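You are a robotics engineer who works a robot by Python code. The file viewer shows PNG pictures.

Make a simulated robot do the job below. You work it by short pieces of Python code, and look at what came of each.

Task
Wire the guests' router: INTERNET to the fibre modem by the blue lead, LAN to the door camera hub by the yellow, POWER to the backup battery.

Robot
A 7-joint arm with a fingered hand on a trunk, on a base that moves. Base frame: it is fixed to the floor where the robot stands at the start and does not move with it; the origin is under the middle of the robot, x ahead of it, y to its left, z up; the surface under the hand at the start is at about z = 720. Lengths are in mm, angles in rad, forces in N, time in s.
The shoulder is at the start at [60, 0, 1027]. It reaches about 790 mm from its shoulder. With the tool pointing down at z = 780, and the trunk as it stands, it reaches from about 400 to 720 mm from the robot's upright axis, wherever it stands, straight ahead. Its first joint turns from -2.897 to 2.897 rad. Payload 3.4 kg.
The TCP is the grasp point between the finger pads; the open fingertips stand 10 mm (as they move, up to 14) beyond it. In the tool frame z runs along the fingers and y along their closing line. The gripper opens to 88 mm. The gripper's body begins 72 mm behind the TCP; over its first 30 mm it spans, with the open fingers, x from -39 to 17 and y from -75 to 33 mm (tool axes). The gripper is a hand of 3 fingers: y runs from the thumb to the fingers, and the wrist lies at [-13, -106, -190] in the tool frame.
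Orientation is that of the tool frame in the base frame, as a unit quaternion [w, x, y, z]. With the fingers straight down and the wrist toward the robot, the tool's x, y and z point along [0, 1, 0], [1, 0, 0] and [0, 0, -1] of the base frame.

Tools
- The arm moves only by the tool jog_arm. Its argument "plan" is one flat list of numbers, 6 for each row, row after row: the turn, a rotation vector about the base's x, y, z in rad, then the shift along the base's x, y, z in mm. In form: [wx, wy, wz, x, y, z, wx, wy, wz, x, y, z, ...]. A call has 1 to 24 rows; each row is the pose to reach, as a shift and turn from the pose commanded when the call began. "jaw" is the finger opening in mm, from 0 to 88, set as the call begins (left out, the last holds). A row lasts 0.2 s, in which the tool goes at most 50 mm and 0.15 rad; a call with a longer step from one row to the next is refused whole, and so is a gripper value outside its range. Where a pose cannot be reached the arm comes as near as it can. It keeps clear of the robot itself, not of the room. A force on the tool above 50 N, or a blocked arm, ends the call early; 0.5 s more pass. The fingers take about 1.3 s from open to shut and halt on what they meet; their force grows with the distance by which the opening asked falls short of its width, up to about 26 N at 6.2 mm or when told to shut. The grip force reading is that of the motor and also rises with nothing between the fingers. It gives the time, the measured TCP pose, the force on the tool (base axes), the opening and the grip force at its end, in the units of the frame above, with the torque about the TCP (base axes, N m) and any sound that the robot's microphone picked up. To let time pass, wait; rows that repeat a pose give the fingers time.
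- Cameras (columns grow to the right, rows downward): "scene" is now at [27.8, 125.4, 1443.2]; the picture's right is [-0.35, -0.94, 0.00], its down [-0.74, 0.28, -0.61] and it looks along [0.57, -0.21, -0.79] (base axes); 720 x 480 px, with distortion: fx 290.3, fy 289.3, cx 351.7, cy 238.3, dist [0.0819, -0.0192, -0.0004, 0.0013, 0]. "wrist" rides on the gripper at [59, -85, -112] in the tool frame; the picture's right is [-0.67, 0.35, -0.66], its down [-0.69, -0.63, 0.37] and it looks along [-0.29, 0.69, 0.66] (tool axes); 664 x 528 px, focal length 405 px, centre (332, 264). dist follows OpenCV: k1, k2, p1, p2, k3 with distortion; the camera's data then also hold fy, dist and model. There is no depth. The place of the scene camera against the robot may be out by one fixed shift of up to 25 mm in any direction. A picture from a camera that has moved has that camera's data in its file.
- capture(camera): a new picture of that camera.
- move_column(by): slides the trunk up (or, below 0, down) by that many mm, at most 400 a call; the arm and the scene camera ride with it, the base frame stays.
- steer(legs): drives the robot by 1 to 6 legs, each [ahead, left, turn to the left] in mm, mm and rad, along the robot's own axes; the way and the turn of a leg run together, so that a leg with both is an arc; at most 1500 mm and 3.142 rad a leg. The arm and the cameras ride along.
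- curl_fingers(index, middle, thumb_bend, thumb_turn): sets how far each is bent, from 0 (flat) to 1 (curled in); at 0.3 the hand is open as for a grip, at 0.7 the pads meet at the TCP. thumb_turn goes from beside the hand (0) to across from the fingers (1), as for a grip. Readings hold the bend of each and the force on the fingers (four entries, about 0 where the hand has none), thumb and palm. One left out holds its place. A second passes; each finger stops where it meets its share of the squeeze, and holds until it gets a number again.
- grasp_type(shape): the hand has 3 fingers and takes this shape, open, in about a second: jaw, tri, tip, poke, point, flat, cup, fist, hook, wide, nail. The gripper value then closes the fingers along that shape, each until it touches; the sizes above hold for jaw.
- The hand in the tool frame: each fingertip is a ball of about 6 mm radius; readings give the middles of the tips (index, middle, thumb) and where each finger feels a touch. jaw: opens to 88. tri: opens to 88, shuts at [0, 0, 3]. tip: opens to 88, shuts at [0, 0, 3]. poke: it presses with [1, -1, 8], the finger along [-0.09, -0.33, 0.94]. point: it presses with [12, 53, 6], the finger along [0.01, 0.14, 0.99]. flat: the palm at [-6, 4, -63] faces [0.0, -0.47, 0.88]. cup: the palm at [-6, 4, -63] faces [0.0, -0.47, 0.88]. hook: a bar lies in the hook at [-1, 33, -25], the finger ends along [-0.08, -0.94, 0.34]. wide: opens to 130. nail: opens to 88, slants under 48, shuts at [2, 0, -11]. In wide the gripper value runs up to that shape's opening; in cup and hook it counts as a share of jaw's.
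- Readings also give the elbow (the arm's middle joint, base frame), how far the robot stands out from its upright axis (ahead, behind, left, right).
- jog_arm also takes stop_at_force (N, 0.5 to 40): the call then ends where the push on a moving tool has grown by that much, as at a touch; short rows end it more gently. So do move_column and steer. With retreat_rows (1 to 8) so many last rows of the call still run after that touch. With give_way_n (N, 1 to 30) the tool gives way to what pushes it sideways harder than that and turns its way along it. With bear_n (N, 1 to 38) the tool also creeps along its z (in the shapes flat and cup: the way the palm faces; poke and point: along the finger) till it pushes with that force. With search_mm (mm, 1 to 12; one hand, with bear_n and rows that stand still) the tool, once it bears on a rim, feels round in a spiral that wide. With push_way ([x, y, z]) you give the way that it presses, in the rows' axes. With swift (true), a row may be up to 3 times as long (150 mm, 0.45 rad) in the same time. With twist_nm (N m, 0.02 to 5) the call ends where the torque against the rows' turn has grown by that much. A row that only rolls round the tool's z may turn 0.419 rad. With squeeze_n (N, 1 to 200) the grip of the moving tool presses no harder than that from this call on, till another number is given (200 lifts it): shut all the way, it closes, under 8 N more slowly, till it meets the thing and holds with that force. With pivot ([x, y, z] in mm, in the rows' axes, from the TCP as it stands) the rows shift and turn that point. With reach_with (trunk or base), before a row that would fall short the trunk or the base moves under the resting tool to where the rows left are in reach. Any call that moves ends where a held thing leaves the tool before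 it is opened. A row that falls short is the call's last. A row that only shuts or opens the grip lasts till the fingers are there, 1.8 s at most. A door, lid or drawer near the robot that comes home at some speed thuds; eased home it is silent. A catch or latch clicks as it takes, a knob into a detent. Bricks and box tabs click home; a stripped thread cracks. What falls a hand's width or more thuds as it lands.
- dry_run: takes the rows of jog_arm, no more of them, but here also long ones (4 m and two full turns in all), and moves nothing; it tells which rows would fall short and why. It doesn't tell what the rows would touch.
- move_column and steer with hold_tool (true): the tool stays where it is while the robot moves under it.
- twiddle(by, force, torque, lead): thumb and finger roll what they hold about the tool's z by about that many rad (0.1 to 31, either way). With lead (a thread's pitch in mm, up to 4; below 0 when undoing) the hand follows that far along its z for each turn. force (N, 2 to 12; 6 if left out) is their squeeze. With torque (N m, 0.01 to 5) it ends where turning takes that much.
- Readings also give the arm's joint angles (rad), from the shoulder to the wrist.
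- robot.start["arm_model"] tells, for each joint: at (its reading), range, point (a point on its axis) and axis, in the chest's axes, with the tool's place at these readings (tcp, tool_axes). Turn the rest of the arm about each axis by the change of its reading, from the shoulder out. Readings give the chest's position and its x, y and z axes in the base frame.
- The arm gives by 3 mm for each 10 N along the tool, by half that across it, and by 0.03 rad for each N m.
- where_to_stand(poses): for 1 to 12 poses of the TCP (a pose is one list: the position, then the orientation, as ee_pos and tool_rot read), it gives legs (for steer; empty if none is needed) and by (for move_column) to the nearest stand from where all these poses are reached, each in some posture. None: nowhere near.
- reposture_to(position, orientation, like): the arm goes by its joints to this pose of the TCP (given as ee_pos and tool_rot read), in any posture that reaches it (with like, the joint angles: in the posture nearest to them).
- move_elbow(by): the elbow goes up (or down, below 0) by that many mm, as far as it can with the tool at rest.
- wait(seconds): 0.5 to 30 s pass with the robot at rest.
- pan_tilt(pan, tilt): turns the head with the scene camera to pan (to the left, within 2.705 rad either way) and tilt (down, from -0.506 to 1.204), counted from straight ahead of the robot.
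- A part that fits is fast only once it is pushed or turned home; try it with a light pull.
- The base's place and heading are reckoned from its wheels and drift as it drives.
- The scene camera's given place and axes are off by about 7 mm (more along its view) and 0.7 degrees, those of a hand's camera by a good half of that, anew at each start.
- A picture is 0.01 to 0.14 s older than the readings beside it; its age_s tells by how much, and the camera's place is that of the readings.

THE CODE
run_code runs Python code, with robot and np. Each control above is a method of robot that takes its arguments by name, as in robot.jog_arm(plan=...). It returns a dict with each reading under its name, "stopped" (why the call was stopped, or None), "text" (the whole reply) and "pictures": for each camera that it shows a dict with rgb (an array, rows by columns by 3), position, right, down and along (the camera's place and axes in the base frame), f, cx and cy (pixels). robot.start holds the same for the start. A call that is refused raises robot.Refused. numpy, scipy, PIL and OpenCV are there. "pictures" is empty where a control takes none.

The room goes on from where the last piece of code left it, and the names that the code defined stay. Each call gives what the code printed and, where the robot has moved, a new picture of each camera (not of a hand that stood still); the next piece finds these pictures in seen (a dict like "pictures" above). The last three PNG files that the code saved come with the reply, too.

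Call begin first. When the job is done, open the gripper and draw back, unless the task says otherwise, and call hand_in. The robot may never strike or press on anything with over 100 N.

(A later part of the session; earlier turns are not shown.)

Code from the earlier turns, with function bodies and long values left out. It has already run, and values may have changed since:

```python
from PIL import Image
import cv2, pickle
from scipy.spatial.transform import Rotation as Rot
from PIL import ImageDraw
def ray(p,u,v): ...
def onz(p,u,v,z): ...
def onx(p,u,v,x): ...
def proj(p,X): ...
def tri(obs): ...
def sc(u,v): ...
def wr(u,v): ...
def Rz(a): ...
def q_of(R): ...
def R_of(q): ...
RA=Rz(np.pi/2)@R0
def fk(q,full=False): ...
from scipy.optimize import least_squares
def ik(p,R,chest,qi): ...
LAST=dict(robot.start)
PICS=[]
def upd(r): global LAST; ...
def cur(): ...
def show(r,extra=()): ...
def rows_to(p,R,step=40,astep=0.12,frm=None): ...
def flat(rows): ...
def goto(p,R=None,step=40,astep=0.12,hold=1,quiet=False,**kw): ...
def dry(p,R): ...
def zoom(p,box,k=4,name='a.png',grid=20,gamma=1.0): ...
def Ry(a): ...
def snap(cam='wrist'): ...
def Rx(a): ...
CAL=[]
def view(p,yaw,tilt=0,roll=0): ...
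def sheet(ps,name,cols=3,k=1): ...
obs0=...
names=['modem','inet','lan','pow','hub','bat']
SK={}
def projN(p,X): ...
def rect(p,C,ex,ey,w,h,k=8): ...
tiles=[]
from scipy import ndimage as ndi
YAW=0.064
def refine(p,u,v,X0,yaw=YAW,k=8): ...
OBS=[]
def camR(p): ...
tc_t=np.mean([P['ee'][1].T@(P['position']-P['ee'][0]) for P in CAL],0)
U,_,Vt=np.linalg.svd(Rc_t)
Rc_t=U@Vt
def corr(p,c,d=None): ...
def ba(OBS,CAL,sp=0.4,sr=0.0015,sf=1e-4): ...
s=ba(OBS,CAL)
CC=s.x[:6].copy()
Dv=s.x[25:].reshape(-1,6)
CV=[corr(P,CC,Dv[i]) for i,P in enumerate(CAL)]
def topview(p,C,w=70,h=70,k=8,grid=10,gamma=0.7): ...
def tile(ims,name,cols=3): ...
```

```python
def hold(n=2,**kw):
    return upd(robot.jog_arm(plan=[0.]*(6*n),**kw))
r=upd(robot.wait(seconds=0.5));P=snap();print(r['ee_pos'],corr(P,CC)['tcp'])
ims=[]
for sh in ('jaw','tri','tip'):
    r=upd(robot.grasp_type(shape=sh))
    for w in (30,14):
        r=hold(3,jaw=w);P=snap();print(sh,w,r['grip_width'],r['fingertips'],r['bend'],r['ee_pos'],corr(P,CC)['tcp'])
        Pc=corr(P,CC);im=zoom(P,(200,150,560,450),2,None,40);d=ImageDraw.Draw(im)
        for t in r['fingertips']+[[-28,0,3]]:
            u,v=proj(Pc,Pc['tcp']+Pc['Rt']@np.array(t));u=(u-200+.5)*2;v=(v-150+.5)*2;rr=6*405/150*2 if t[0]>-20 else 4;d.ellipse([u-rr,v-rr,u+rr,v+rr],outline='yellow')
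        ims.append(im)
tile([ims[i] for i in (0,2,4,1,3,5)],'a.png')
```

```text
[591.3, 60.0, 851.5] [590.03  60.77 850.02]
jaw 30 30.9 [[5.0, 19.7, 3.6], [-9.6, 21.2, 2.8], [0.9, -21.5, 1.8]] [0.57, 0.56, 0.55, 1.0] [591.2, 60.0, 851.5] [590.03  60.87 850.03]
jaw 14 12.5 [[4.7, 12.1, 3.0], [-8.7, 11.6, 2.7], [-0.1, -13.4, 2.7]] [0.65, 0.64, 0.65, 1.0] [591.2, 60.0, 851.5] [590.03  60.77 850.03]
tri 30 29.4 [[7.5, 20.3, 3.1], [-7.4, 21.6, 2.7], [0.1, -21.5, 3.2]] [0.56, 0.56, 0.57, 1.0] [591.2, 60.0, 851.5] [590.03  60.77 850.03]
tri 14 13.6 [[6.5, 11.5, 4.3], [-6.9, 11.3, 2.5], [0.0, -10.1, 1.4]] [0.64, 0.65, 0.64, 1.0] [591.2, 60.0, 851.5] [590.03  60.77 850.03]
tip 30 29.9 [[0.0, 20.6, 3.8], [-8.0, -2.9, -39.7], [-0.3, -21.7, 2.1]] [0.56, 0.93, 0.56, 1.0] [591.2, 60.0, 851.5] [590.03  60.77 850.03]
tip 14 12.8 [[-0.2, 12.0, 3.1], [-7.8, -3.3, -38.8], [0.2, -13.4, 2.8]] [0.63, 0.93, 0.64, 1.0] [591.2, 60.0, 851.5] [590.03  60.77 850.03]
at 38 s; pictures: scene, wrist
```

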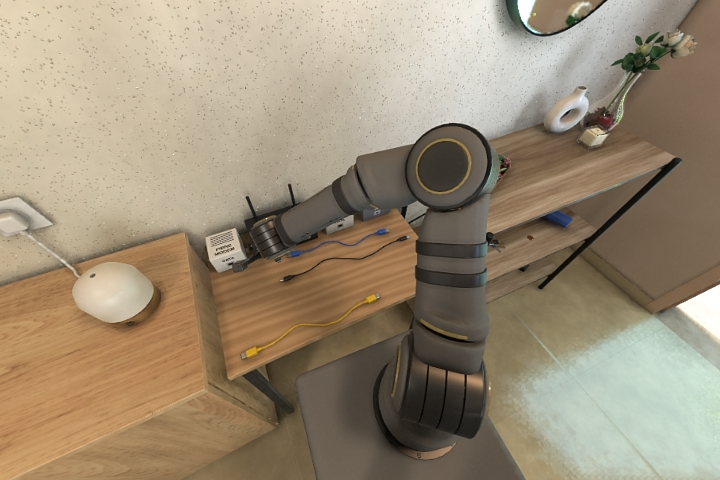

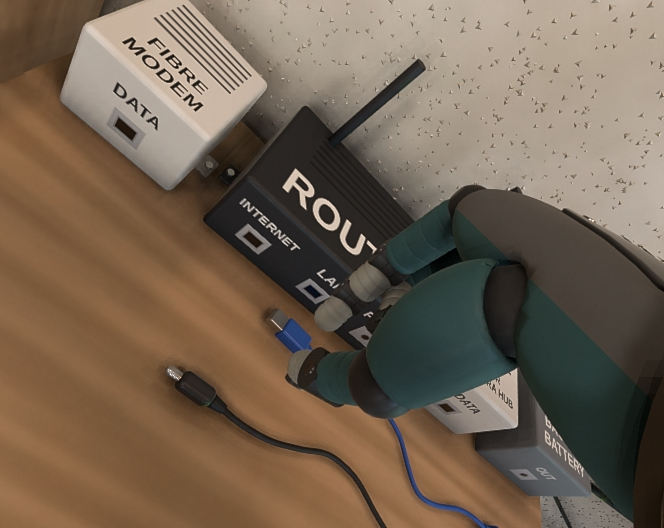

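View /workdir/runs/start0/a.png

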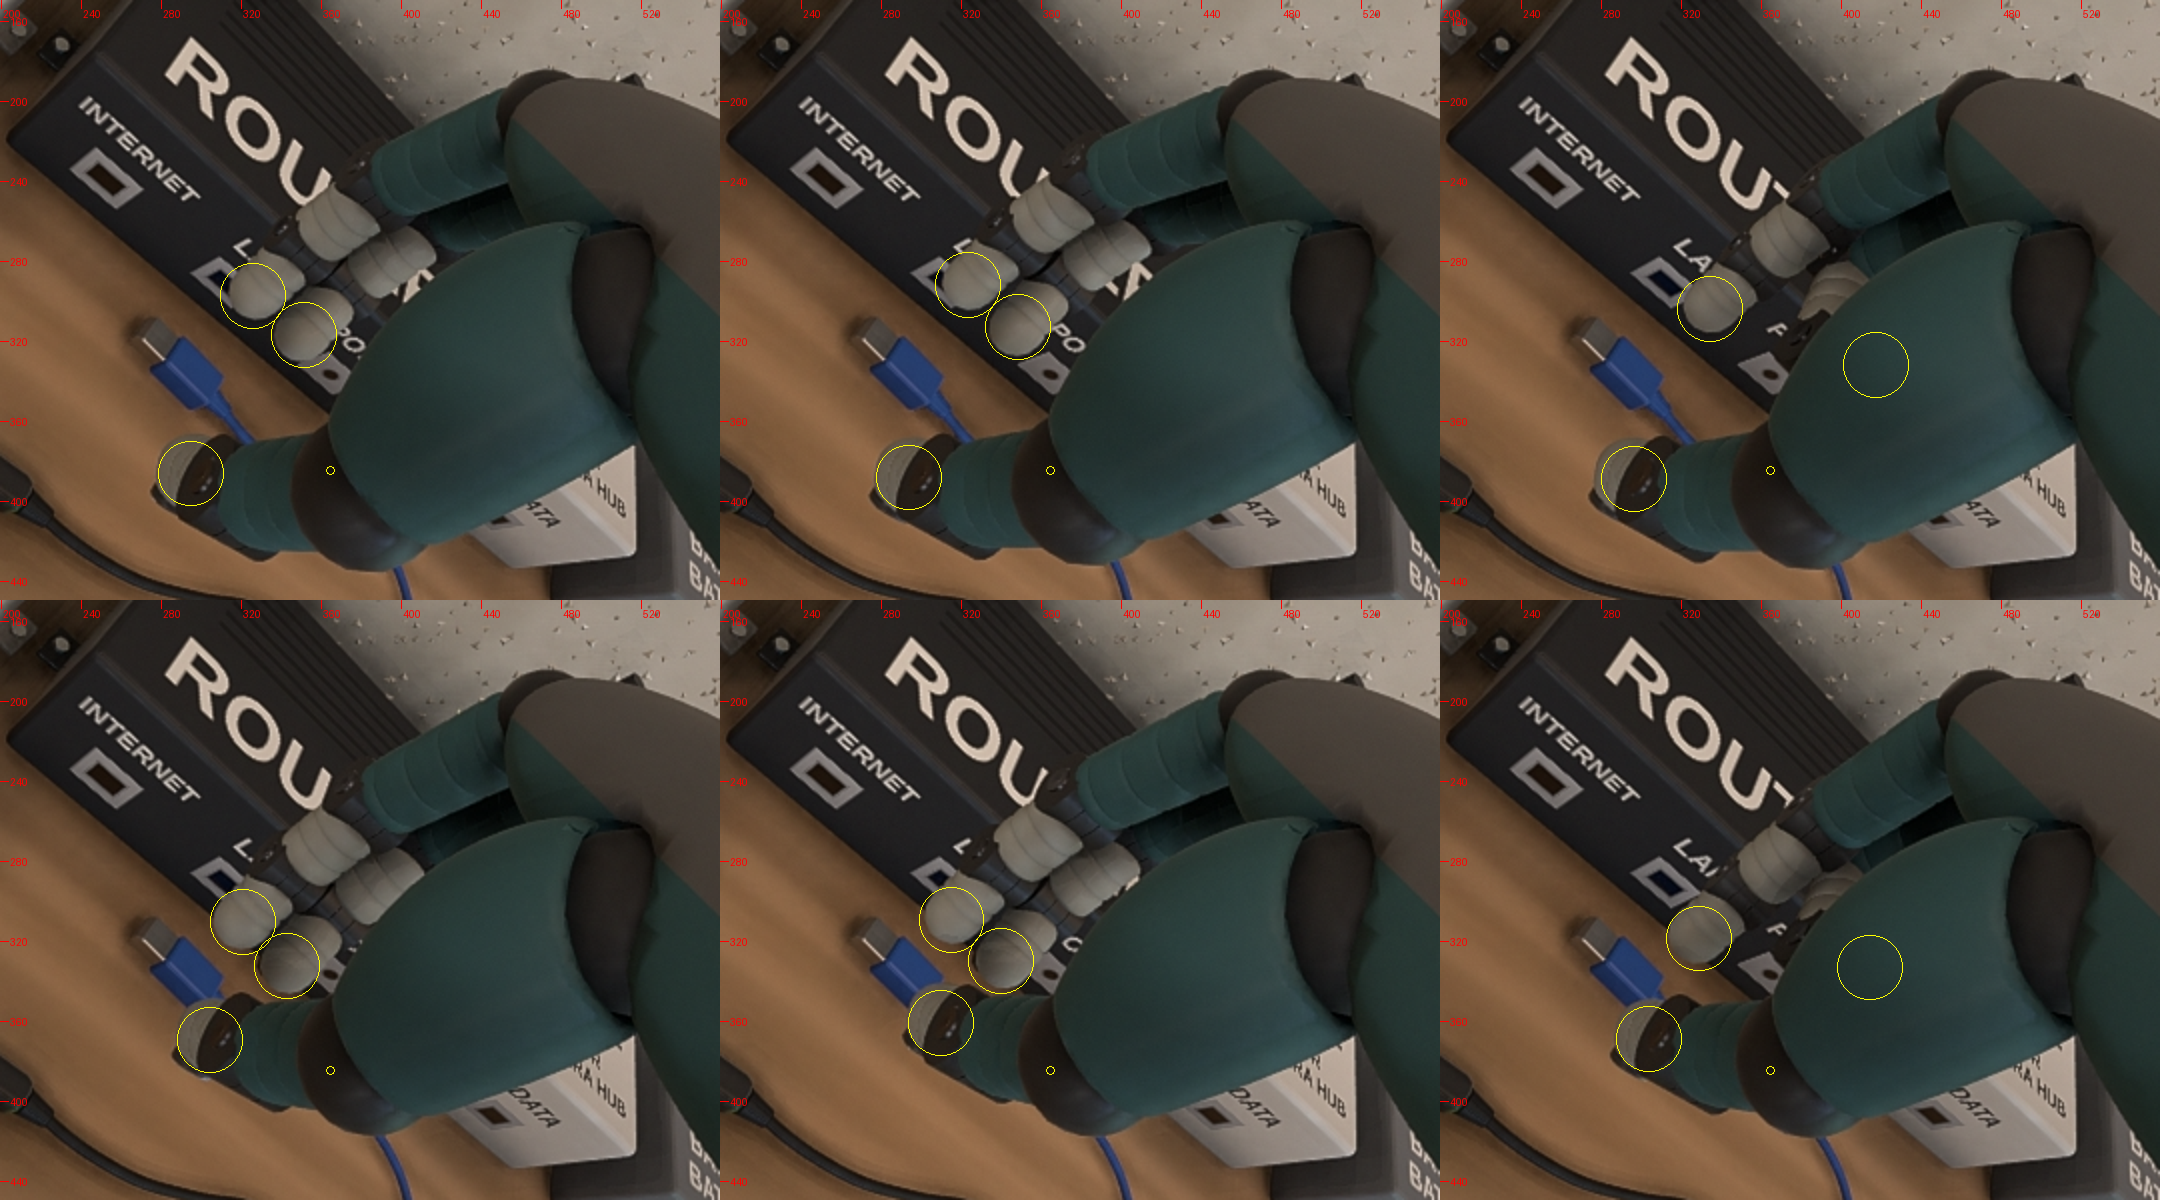

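```python
def snap(cam='wrist'):
    global POSE
    r=robot.capture(camera=cam);p=dict(r['pictures'][cam]);p['cam']=cam
    if cam=='wrist':
        p['raw']=dict(p);p=corr(p,CC);POSE=(p['tcp'].copy(),p['Rt'].copy())
    PICS.append(p);return p
def cur():
    snap();return POSE
def TR(yaw,tilt=0,roll=0):
    # yaw: heading of the tool's -x (RA: 0); tilt: lean back about the closing line
    return Rz(yaw)@Ry(-tilt)@Rx(roll)@RA
def ypt(R):
    a=Rot.from_matrix(R@RA.T).as_euler('ZYX');return np.round([a[0],-a[1],a[2]],3).tolist()
def st(r=None):
    p,R=cur();r=r or LAST
    print('t',r.get('t'),'tcp',p,'ypt',ypt(R),'F',r.get('wrist_force'),'M',r.get('moment'),'w',r.get('grip_width'),'gf',r.get('gripper_force'),'stop',r.get('stopped'))
    known=('t:','ee_pos','tool_rot','wrist_force','moment','grip_width','gripper_force','shape','bend','finger forces','fingertips','joint angles','elbow','trunk travel','robot x','stands out','chest','head pan','joints allow')
    for l in r['text'].split('\n'):
        if not l.startswith(known): print('   >',l)
def goto(p,R=None,step=40,astep=0.12,hold=2,quiet=False,**kw):
    while True:
        c=cur()
        if R is None: R=c[1]
        rows=rows_to(p,R,step,astep,frm=c)
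        more=len(rows)+hold>24
        rows=rows[:22] if more else rows+[rows[-1]]*hold
        r=upd(robot.jog_arm(plan=flat(rows),**kw))
        if not more or r['stopped']: break
    if not quiet or r['stopped']: st(r)
    return r
def shift(d,n=1,hold=0,w=(0,0,0),**kw):
    rows=[np.r_[np.array(w)*k/n,np.array(d,float)*k/n] for k in range(1,n+1)];rows+=[rows[-1]]*hold
    r=upd(robot.jog_arm(plan=flat(rows),**kw));st(r);return r
r=hold(3,jaw=4)
r=goto([550,20,780],TR(-0.8));print(r['joint angles'],r['fingertips'],list(r['pictures']))
r=goto([550,20,740],TR(-0.8))
r=shift([0,0,-20],n=20,stop_at_force=2)
r=upd(robot.wait(seconds=0.5));st();print(r['fingertips'],r['finger forces'])
r=shift([0,0,40],n=3,hold=1)
```

```text
t 42.1 tcp [549.46  20.27 780.2 ] ypt [-0.8, -0.001, 0.003] F [-0.6, -0.5, 0.3] M [-0.02, 0.01, 0.0] w 2.9 gf 0.0 stop None
   > mean force: [-0.33, 0.19, -0.06]
[0.838, 0.803, 0.99, 2.292, 0.888, -0.175, -1.85] [[0.7, 7.6, 3.5], [-7.9, -3.0, -40.6], [-0.4, -8.1, 1.6]] []
t 43.1 tcp [552.04  21.06 740.92] ypt [-0.801, 0.004, -0.005] F [0.9, -0.3, 0.0] M [-0.02, -0.01, 0.0] w 2.9 gf 0.1 stop None
   > mean force: [0.41, -0.13, -0.66]
t 46.1 tcp [550.59  18.59 730.15] ypt [-0.801, 0.005, -0.005] F [-1.5, 0.4, 0.6] M [0.02, 0.04, -0.01] w 5.9 gf 0.1 stop stopped in row 13: the force on the tool changed by as much as was asked; the commanded pose now lies on the row's line, as far along as the tool got
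   > stopped in row 13: the force on the tool changed by as much as was asked; the commanded pose now lies on the row's line, as far along as the tool got
t 46.6 tcp [550.98  20.39 731.4 ] ypt [-0.8, 0.004, -0.003] F [-0.2, -0.9, -0.5] M [0.05, 0.02, -0.01] w 6.7 gf 0.1 stop None
   > mean force: [-0.01, -0.04, -0.17]
[[1.4, 8.1, 2.3], [-7.9, -3.0, -40.6], [-0.4, -8.1, 1.6]] [0.1, 0.0, 0.0, 0.0, 0.0, 0.1]
t 47.6 tcp [549.9  19.3 769.9] ypt [-0.801, 0.005, -0.004] F [0.5, -0.3, -0.1] M [0.01, 0.0, -0.02] w 6.7 gf 0.0 stop None
at 48 s; pictures: scene, wrist
```

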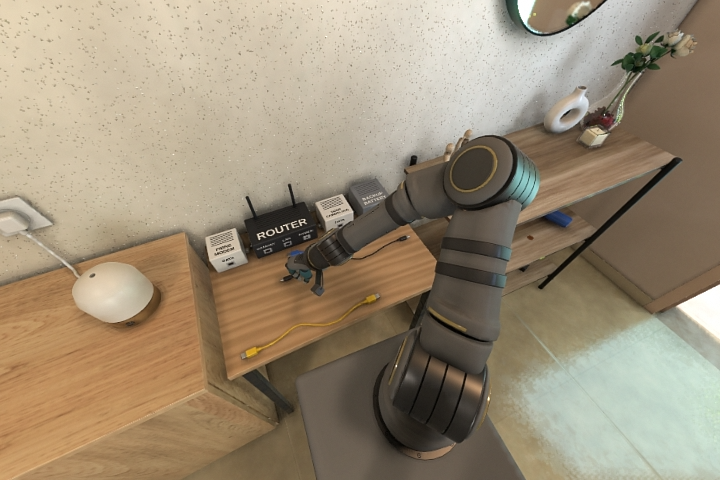

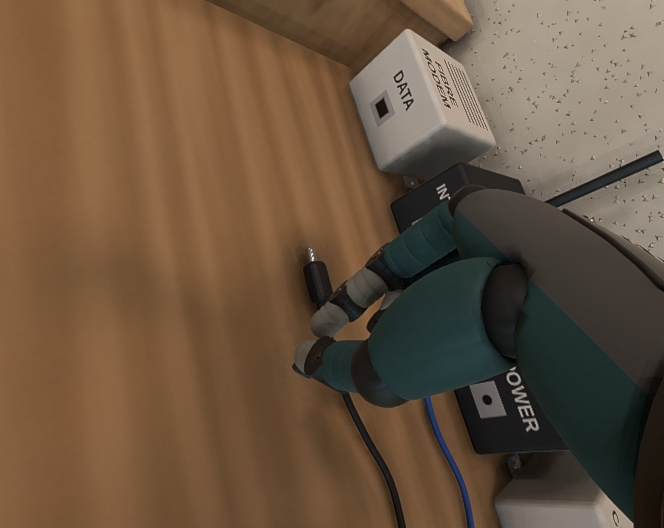

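```python
r=hold(2,jaw=10)
r=goto([640,17,800],TR(0.03,0.45));print(r['joint angles'])
r=goto([687.5,17,790],TR(0.03,0.45),step=20)
r=goto([687.5,17,748],TR(0.03,0.45),step=10,stop_at_force=3)
P=snap();zoom(P,(200,200,500,480),3,'a.png',20)
```

```text
t 50.5 tcp [640.9   19.51 799.59] ypt [0.033, 0.449, 0.001] F [-0.3, 0.1, 0.2] M [-0.02, 0.03, -0.02] w 11.3 gf 0.0 stop None
   > mean force: [-0.04, -0.43, 0.19]
[0.67, 0.85, 0.815, 1.913, 0.483, 0.297, -2.349]
t 51.7 tcp [688.19  17.51 792.71] ypt [0.031, 0.45, 0.0] F [-0.2, 0.1, 1.1] M [0.05, 0.03, -0.01] w 11.3 gf 0.0 stop None
   > mean force: [0.55, -0.13, -0.39]
t 54.0 tcp [687.5   16.3  748.32] ypt [0.032, 0.451, 0.001] F [-0.5, -0.7, -0.4] M [0.0, 0.01, 0.03] w 11.3 gf 0.0 stop None
   > mean force: [-0.01, 0.03, 0.12]
at 54 s; pictures: scene, wrist, a.png
```

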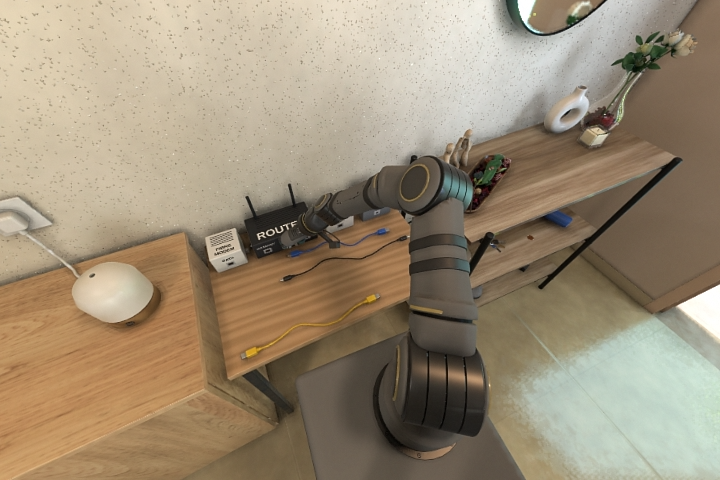

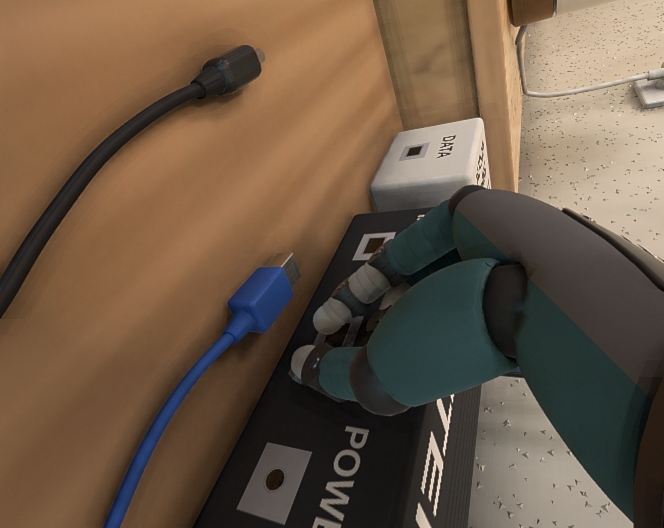

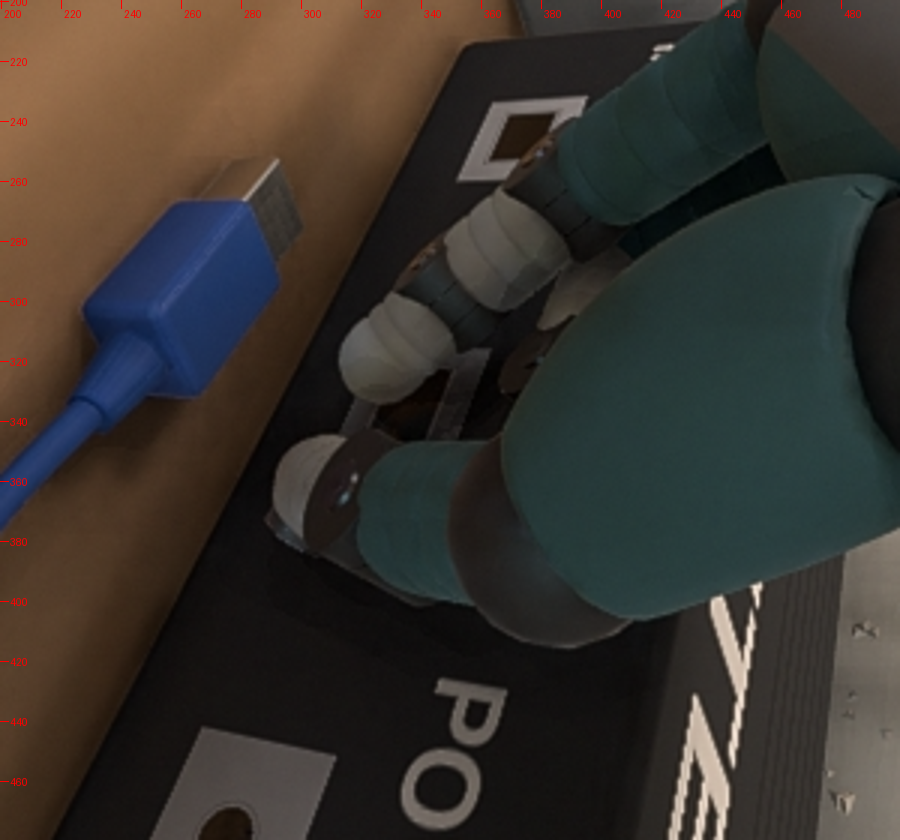

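```python
r=goto([687.5,15,731.5],TR(0.03,0.45),step=3,stop_at_force=3)
if not r['stopped']:
    r=shift([-37,0,0],n=10,hold=1,stop_at_force=4)
    r=shift([3,0,0],n=1)
    r=shift([0,0,45],n=4,hold=1)
P=snap();tile([topview(P,[640,17,733],120,100,7)],'a.png')
```

```text
t 55.8 tcp [686.29  12.78 730.73] ypt [0.026, 0.448, -0.009] F [0.0, 0.8, 0.4] M [0.02, -0.04, 0.01] w 11.4 gf 0.0 stop None
   > mean force: [0.19, 0.32, -0.25]
   > touch: [[2.5, 11.7, 9.7], -, -]
t 58.6 tcp [649.57  14.62 731.09] ypt [0.026, 0.448, -0.006] F [1.1, -0.5, 1.7] M [0.01, 0.0, 0.0] w 10.3 gf 0.0 stop None
   > touch: [[2.7, 12.9, 10.0], -, -]
t 59.3 tcp [652.68  13.37 729.99] ypt [0.026, 0.446, -0.006] F [-0.8, 0.5, 1.1] M [0.02, 0.01, 0.01] w 10.3 gf 0.2 stop None
   > touch: [[2.9, 12.2, 9.7], -, -]
t 60.5 tcp [653.78  13.6  775.88] ypt [0.025, 0.448, -0.006] F [0.3, -0.2, 0.5] M [0.01, -0.01, -0.01] w 10.3 gf 0.0 stop None
at 60 s; pictures: scene, wrist, a.png
```

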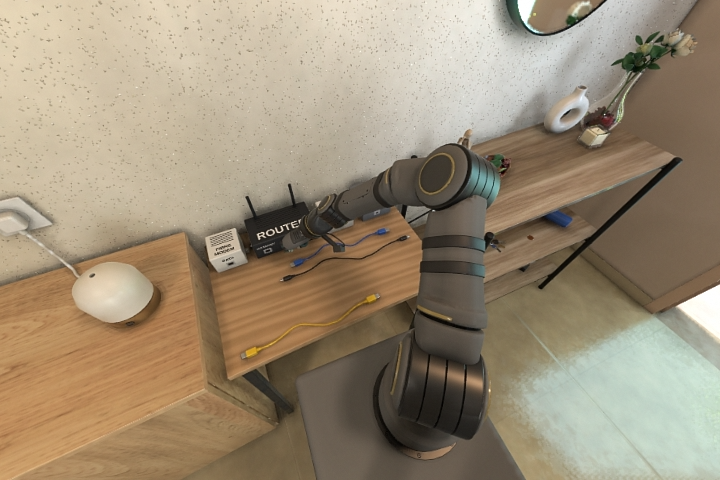

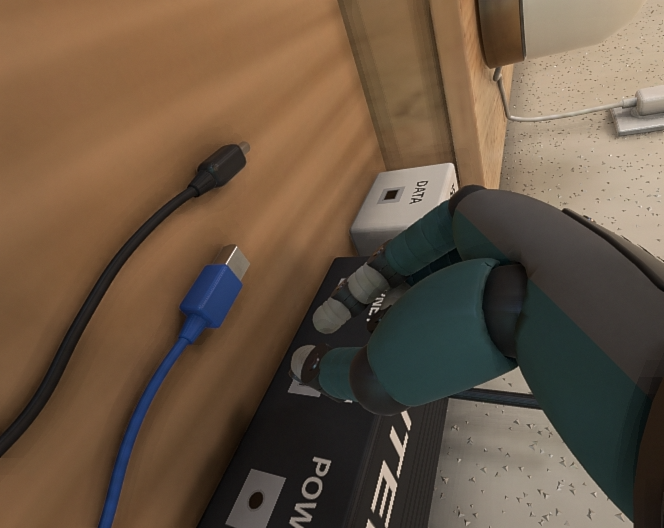

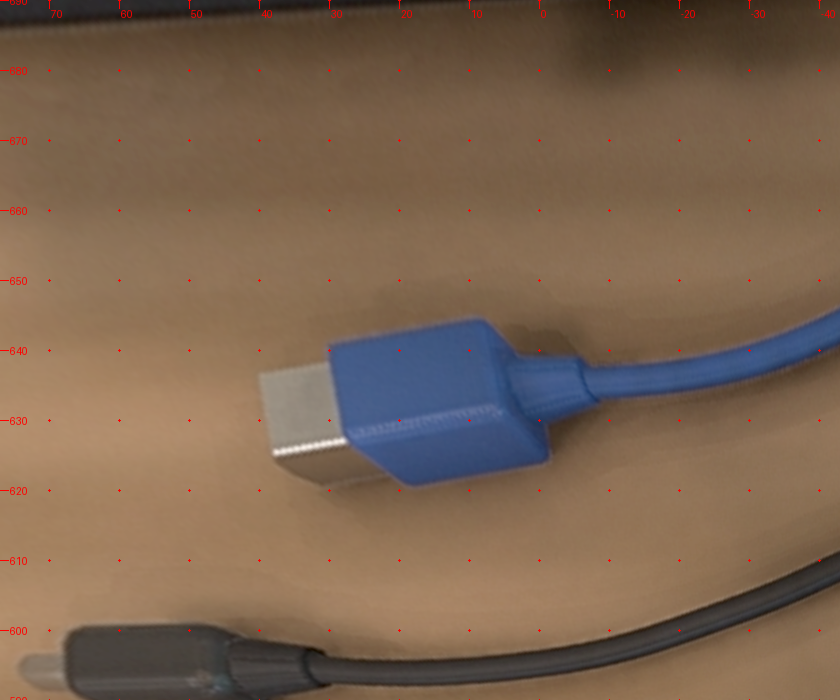

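```python
def meas():
    P=snap();p=(P['tcp']+np.array(LAST['ee_pos']))/2 if 'ee_pos' in LAST else P['tcp'];return p,P['Rt']
CMD=list(meas());NS=1
def run(rows,sync=True,**kw):
    global CMD,NS
    r=upd(robot.jog_arm(plan=flat(rows),**kw))
    odd=r['stopped'] or any(k in kw for k in('bear_n','give_way_n')) or 'short' in r['text']
    if odd:
        CMD=list(meas());NS=1
    else:
        w=np.array(rows[-1]);CMD=[CMD[0]+w[3:],Rot.from_rotvec(w[:3]).as_matrix()@CMD[1]]
        F=np.linalg.norm(r['wrist_force'])
        if sync and F<2 and len(rows)>1 and np.allclose(rows[-1],rows[-2]):
            p,R=meas();NS=min(NS+1,6)
            if np.linalg.norm(p-CMD[0])>5: print('  !! off by',p-CMD[0]);NS=1
            CMD=[CMD[0]+(p-CMD[0])/NS,Rot.from_rotvec(Rot.from_matrix(R@CMD[1].T).as_rotvec()/NS).as_matrix()@CMD[1]]
    return r
def st(r=None):
    r=r or LAST;p,R=meas()
    print('t',r.get('t'),'tcp',p,'cmd',CMD[0],'ypt',ypt(R),'F',r.get('wrist_force'),'M',r.get('moment'),'w',r.get('grip_width'),'gf',r.get('gripper_force'))
    known=('t:','ee_pos','tool_rot','wrist_force','moment','grip_width','gripper_force','shape','bend','finger forces','fingertips','joint angles','elbow','trunk travel','robot x','stands out','chest','head pan','joints allow')
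    for l in r['text'].split('\n'):
        if not l.startswith(known): print('   >',l)
def goto(p,R=None,step=40,astep=0.12,hold=2,quiet=False,**kw):
    if R is None: R=CMD[1]
    while True:
        rows=rows_to(p,R,step,astep,frm=CMD)
        more=len(rows)+hold>24
        rows=rows[:22] if more else rows+[rows[-1]]*hold
        r=run(rows,**kw)
        if not more or r['stopped']: break
    if not quiet or r['stopped']: st(r)
    return r
def shift(d,n=1,hold=0,w=(0,0,0),**kw):
    rows=[np.r_[np.array(w)*k/n,np.array(d,float)*k/n] for k in range(1,n+1)];rows+=[rows[-1]]*hold
    r=run(rows,**kw);st(r);return r
def dry(*poses):
    rows=[np.r_[Rot.from_matrix(R@CMD[1].T).as_rotvec(),np.array(p)-CMD[0]] for p,R in poses]
    return robot.dry_run(plan=flat(rows))['text']
r=goto([620,17,810],TR(-0.5,0.1))
r=upd(robot.grasp_type(shape='tri'));r=hold(2,jaw=30)
r=goto([635.8,17.5,770],TR(-1.40));print(r['joint angles'])
P=snap();tile([topview(P,[636,17,733],80,70,8)],'a.png')
print(dry(([635,17,760],TR(-1.4)),([620,80,760],TR(-2.2)),([620,140,760],TR(-2.9)),([620,140,731],TR(-2.9))))
# sideboard top edge
print(tri([(CV[2],1744-1328,122),(CV[3],489,640-528)]))
```

```text
t 62.4 tcp [620.36  18.54 809.88] cmd [620.18  17.77 809.94] ypt [-0.5, 0.104, 0.005] F [-0.1, 0.5, -0.2] M [0.02, 0.0, -0.02] w 10.3 gf 0.1
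   > mean force: [-0.02, -0.36, 0.29]
t 67.3 tcp [636.24  18.23 770.27] cmd [635.95  17.74 770.09] ypt [-1.397, -0.002, -0.0] F [0.6, 0.1, -0.4] M [0.01, -0.04, 0.02] w 30.1 gf 0.1
   > mean force: [-0.18, -0.54, 0.14]
[0.456, 0.82, 0.777, 2.032, 1.035, -0.471, -1.353]
every row is in reach
fingertips at the last pose, as now bent (base frame): [[630.0, 122.0, 727.0], [617.0, 118.0, 728.0], [613.0, 161.0, 729.0]]
(array([616.17, 160.24, 880.54]), [6.2, 6.2])
at 67 s; pictures: scene, wrist, a.png
```

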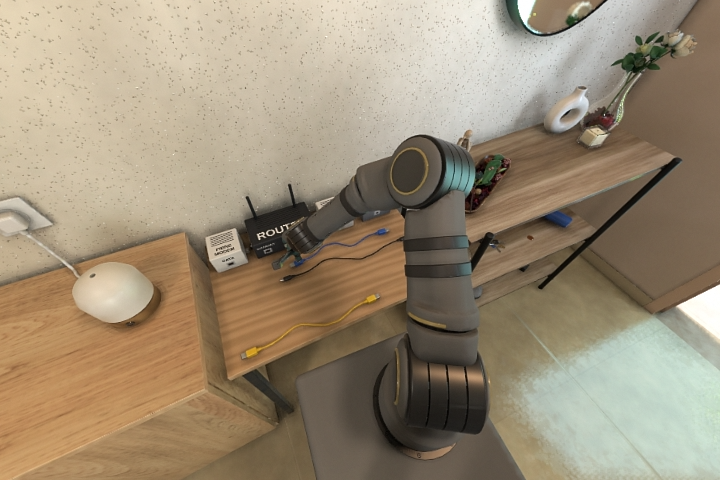

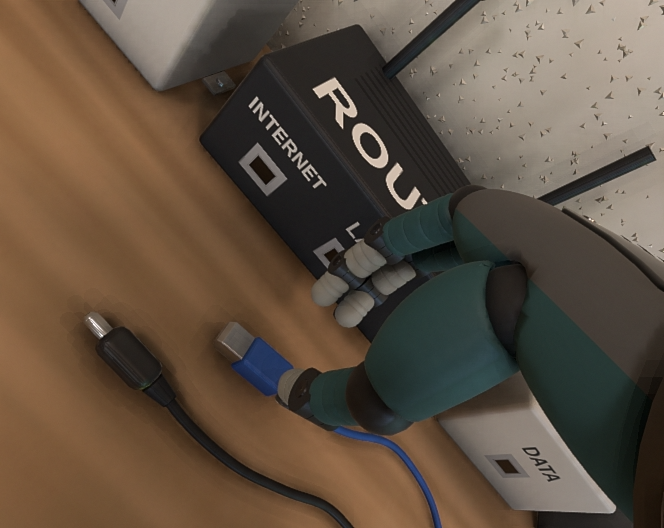

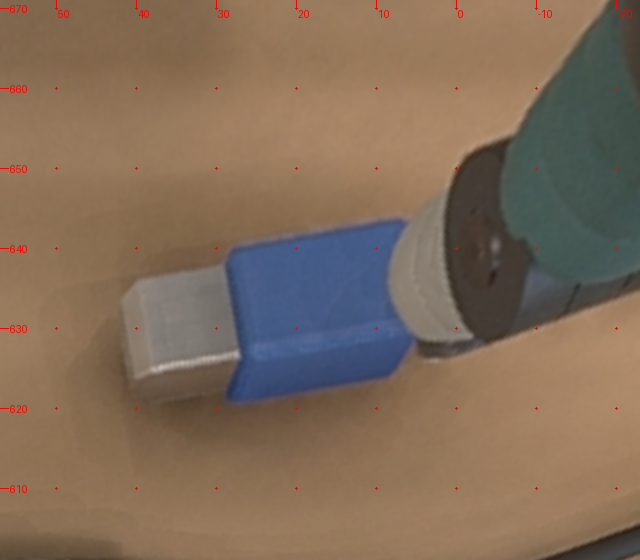

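```python
print('sideboard corner',[onx(CV[2],416,122,x) for x in (770,790,810)], [ (y,(lambda o,d:o+d*(y-o[1])/d[1])(*ray(CV[2],416,122))) for y in (250,270)])
r=goto([635.2,16.7,745],TR(-1.40),step=15,quiet=True)
r=goto([635.2,16.7,730.6],TR(-1.40),step=3,stop_at_force=3)
P1=snap()
r=hold(3,jaw=0,squeeze_n=18);st();print(r['fingertips'],r['finger forces'])
P2=snap()
r=shift([0,0,20],n=4,hold=2);print(r['fingertips'],r['finger forces'])
P3=snap()
tile([zoom(P,(220,250,400,430),3,None) for P in (P1,P2,P3)],'a.png')
```

```text
sideboard corner [array([770.  , 266.06, 813.42]), array([790.  , 280.06, 803.81]), array([810.  , 294.07, 794.19])] [(250, array([747.08, 250.  , 824.44])), (270, array([775.63, 270.  , 810.72]))]
t 70.0 tcp [634.2   15.75 731.07] cmd [635.    16.51 730.69] ypt [-1.404, -0.001, 0.001] F [-0.4, 0.0, -0.1] M [-0.03, 0.0, -0.02] w 30.1 gf 0.1
   > mean force: [0.33, 0.34, -0.03]
t 71.7 tcp [634.09  15.72 731.2 ] cmd [635.    16.51 730.69] ypt [-1.404, -0.001, 0.001] F [-0.1, -1.6, 0.3] M [0.0, 0.03, -0.03] w 8.0 gf 18.3
   > mean force: [0.02, 0.15, 0.01]
   > touch: [[8.1, 5.6, 4.0], [-7.8, 7.1, 3.3], [0.0, -9.2, 2.1]]
[[7.9, 8.0, 4.1], [-8.1, 9.8, 3.6], [0.2, -12.9, 2.5]] [9.6, 8.2, 0.0, 0.1, 17.7, 0.1]
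t 73.1 tcp [632.82  14.91 751.1 ] cmd [634.64  16.24 750.76] ypt [-1.403, 0.001, 0.002] F [0.2, 1.1, -0.5] M [-0.02, -0.01, -0.02] w 7.5 gf 17.7
   > mean force: [-0.09, -0.18, -0.23]
   > touch: [[8.1, 4.8, 3.3], [-6.8, 6.7, 3.1], [-0.4, -8.9, 2.0]]
[[7.9, 8.0, 4.1], [-7.5, 10.4, 3.2], [0.2, -12.9, 2.5]] [9.5, 8.3, 0.0, 0.0, 17.7, 0.1]
at 73 s; pictures: scene, wrist, a.png
```

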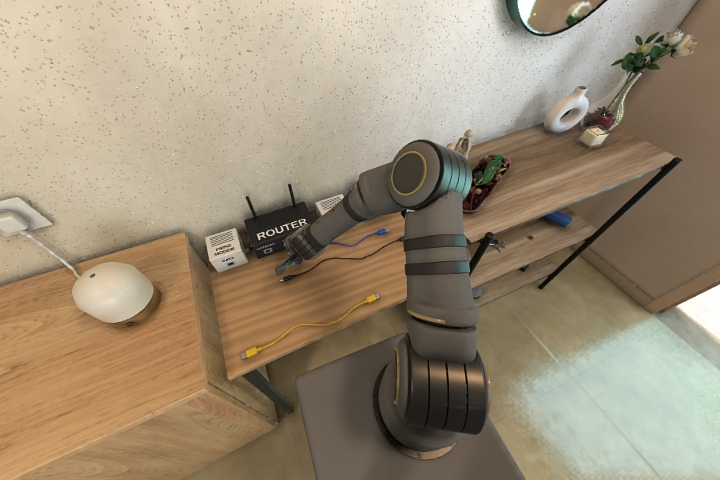

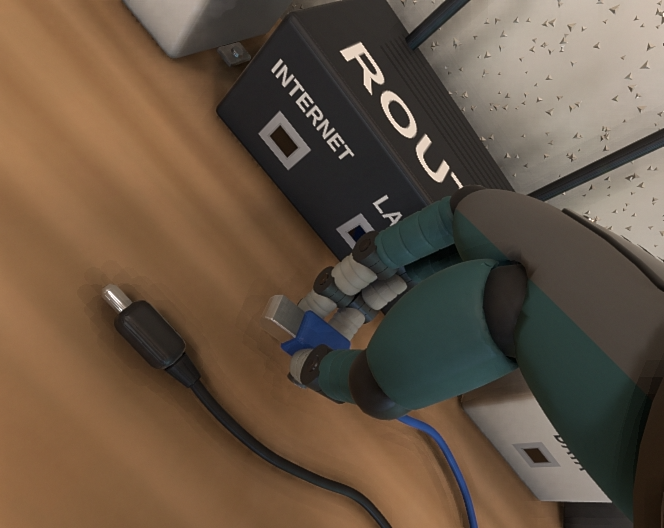

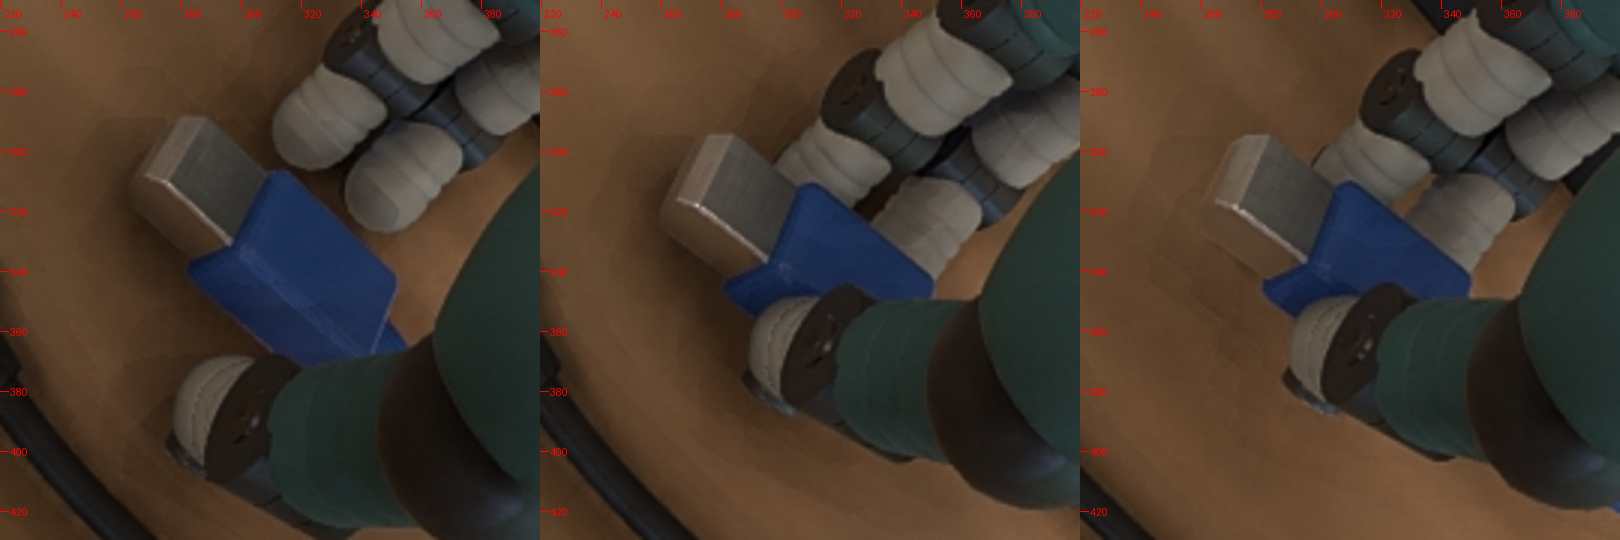

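```python
PH=P3
r=goto([622,80,752],TR(-1.7),step=12)
r=goto([620,150,748],TR(-2.3),step=12)
r=goto([635,155,745],TR(-3.0),step=12,astep=0.08);print(r['joint angles'],r['fingertips'])
Sx=snap('scene');zoom(Sx,(190,190,430,350),5,'a.png',20)
```

```text
t 74.9 tcp [619.78  80.05 751.86] cmd [621.63  80.01 751.98] ypt [-1.703, 0.0, 0.0] F [0.4, 0.0, -1.1] M [0.0, -0.05, 0.02] w 8.1 gf 17.6
   > mean force: [0.04, 0.52, -0.16]
   > touch: [[6.9, 5.0, 4.3], [-7.0, 7.1, 2.7], [1.0, -9.0, 1.6]]
t 77.3 tcp [619.19 150.24 747.88] cmd [619.87 150.04 747.98] ypt [-2.298, 0.001, -0.001] F [-0.7, 0.6, -0.7] M [-0.01, 0.0, 0.0] w 7.6 gf 18.0
   > mean force: [0.3, 0.05, -0.43]
   > touch: [[7.5, 5.2, 4.1], [-7.0, 5.9, 3.0], [1.0, -8.9, 1.7]]
t 79.7 tcp [634.4  155.45 746.12] cmd [634.9  155.08 745.19] ypt [-2.994, -0.0, 0.006] F [0.5, 0.1, 0.1] M [0.0, 0.01, -0.02] w 6.8 gf 17.6
   > mean force: [0.28, -0.06, 0.0]
   > touch: [[7.1, 5.7, 3.5], [-7.4, 6.0, 2.6], [0.6, -9.5, 2.6]]
[-0.415, 1.477, 0.845, 0.716, 1.791, -1.698, -0.689] [[8.3, 8.2, 3.9], [-5.1, 9.8, 3.1], [0.6, -13.0, 3.3]]
at 80 s; pictures: scene, wrist, a.png
```

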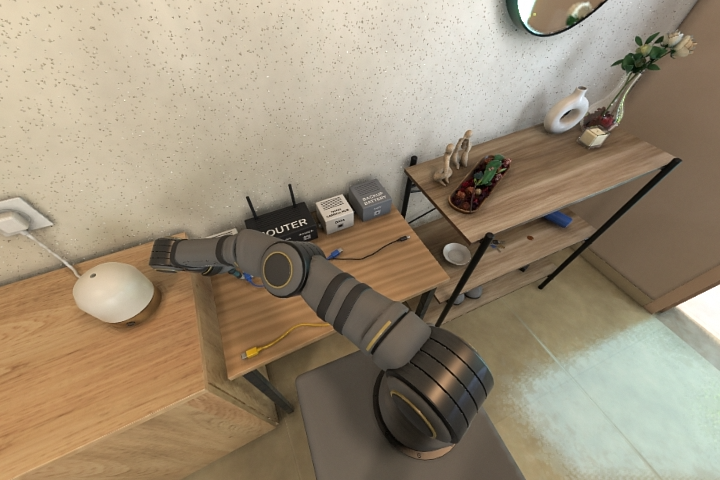

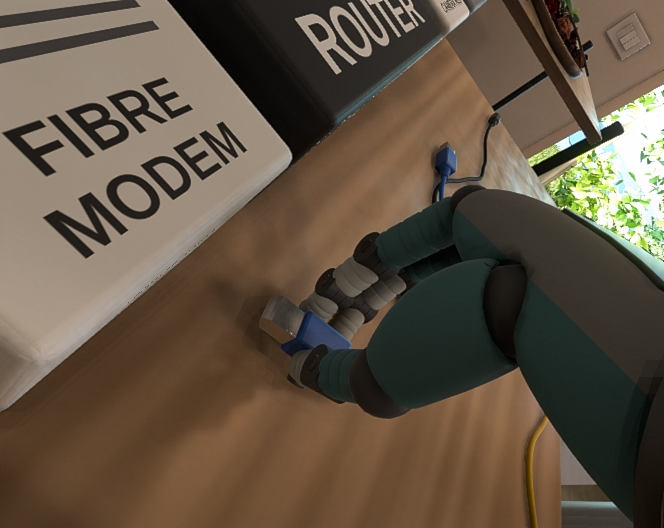

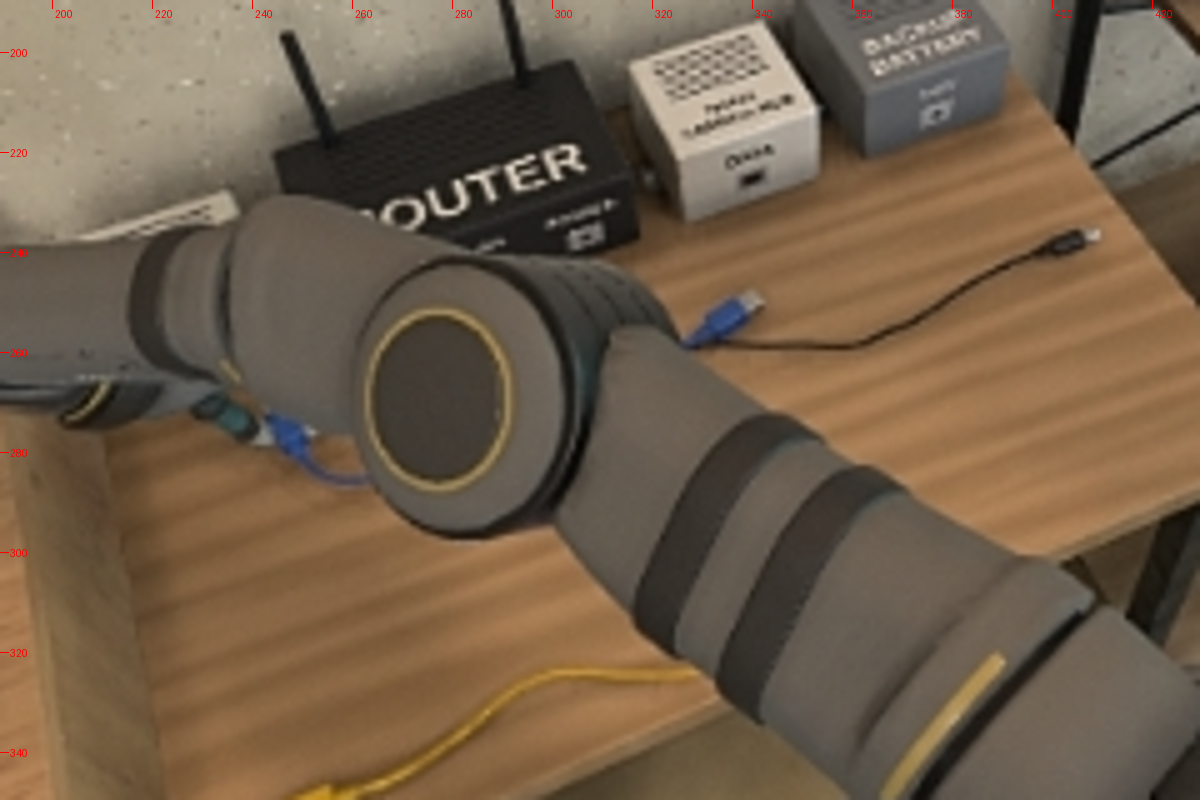

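```python
r=goto([632,155,731],TR(-3.0),step=3,stop_at_force=3)
r=hold(3,jaw=30);st()
r=shift([0,0,30],n=3,hold=1)
r=goto([600,130,800],TR(-2.0),step=15)
r=goto([600,130,800],TR(-0.9),step=15)
r=goto([605,150,775],TR(0.1,0.2),step=15);print(r['joint angles'])
P=snap();tile([topview(P,[630,150,733],80,80,8)],'a.png')
Sx=snap('scene');zoom(Sx,(190,190,430,350),5,'b.png',20)
```

```text
t 81.5 tcp [632.67 155.42 731.85] cmd [632.11 155.07 731.14] ypt [-3.003, -0.006, 0.0] F [0.2, -0.6, 1.1] M [0.0, 0.0, 0.01] w 6.9 gf 17.8
   > mean force: [-0.17, -0.15, -0.07]
   > touch: [[7.8, 5.6, 4.1], [-6.4, 6.3, 2.8], [0.8, -8.7, 3.5]]
t 83.4 tcp [632.64 155.49 731.74] cmd [632.11 155.07 731.14] ypt [-3.003, -0.006, -0.0] F [-0.2, -1.7, 0.5] M [-0.01, 0.0, -0.02] w 29.1 gf 0.1
   > mean force: [0.11, 0.1, 0.05]
t 84.5 tcp [633.75 155.8  760.82] cmd [632.38 155.19 761.09] ypt [-3.002, -0.006, -0.002] F [0.0, -0.3, -0.1] M [0.02, 0.0, 0.0] w 29.2 gf 0.0
t 86.7 tcp [599.35 130.03 799.81] cmd [599.89 130.01 799.97] ypt [-2.003, -0.0, 0.003] F [-0.6, -0.6, 0.6] M [0.02, -0.02, 0.02] w 29.2 gf 0.1
   > mean force: [-0.29, -0.06, -0.03]
t 89.8 tcp [600.73 130.3  800.16] cmd [600.12 130.05 800.03] ypt [-0.899, 0.002, -0.002] F [-0.5, 0.4, 0.1] M [0.02, -0.03, 0.02] w 29.2 gf 0.0
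   > mean force: [-0.06, 0.27, -0.26]
t 92.7 tcp [605.12 150.15 774.06] cmd [605.02 150.03 774.84] ypt [0.102, 0.198, 0.0] F [0.0, 0.5, -0.1] M [0.01, 0.04, 0.06] w 29.2 gf 0.3
   > mean force: [-0.28, 0.09, 0.05]
[0.023, 0.843, 0.449, 1.698, 0.677, 0.459, -2.08]
at 93 s; pictures: scene, wrist, a.png, b.png
```

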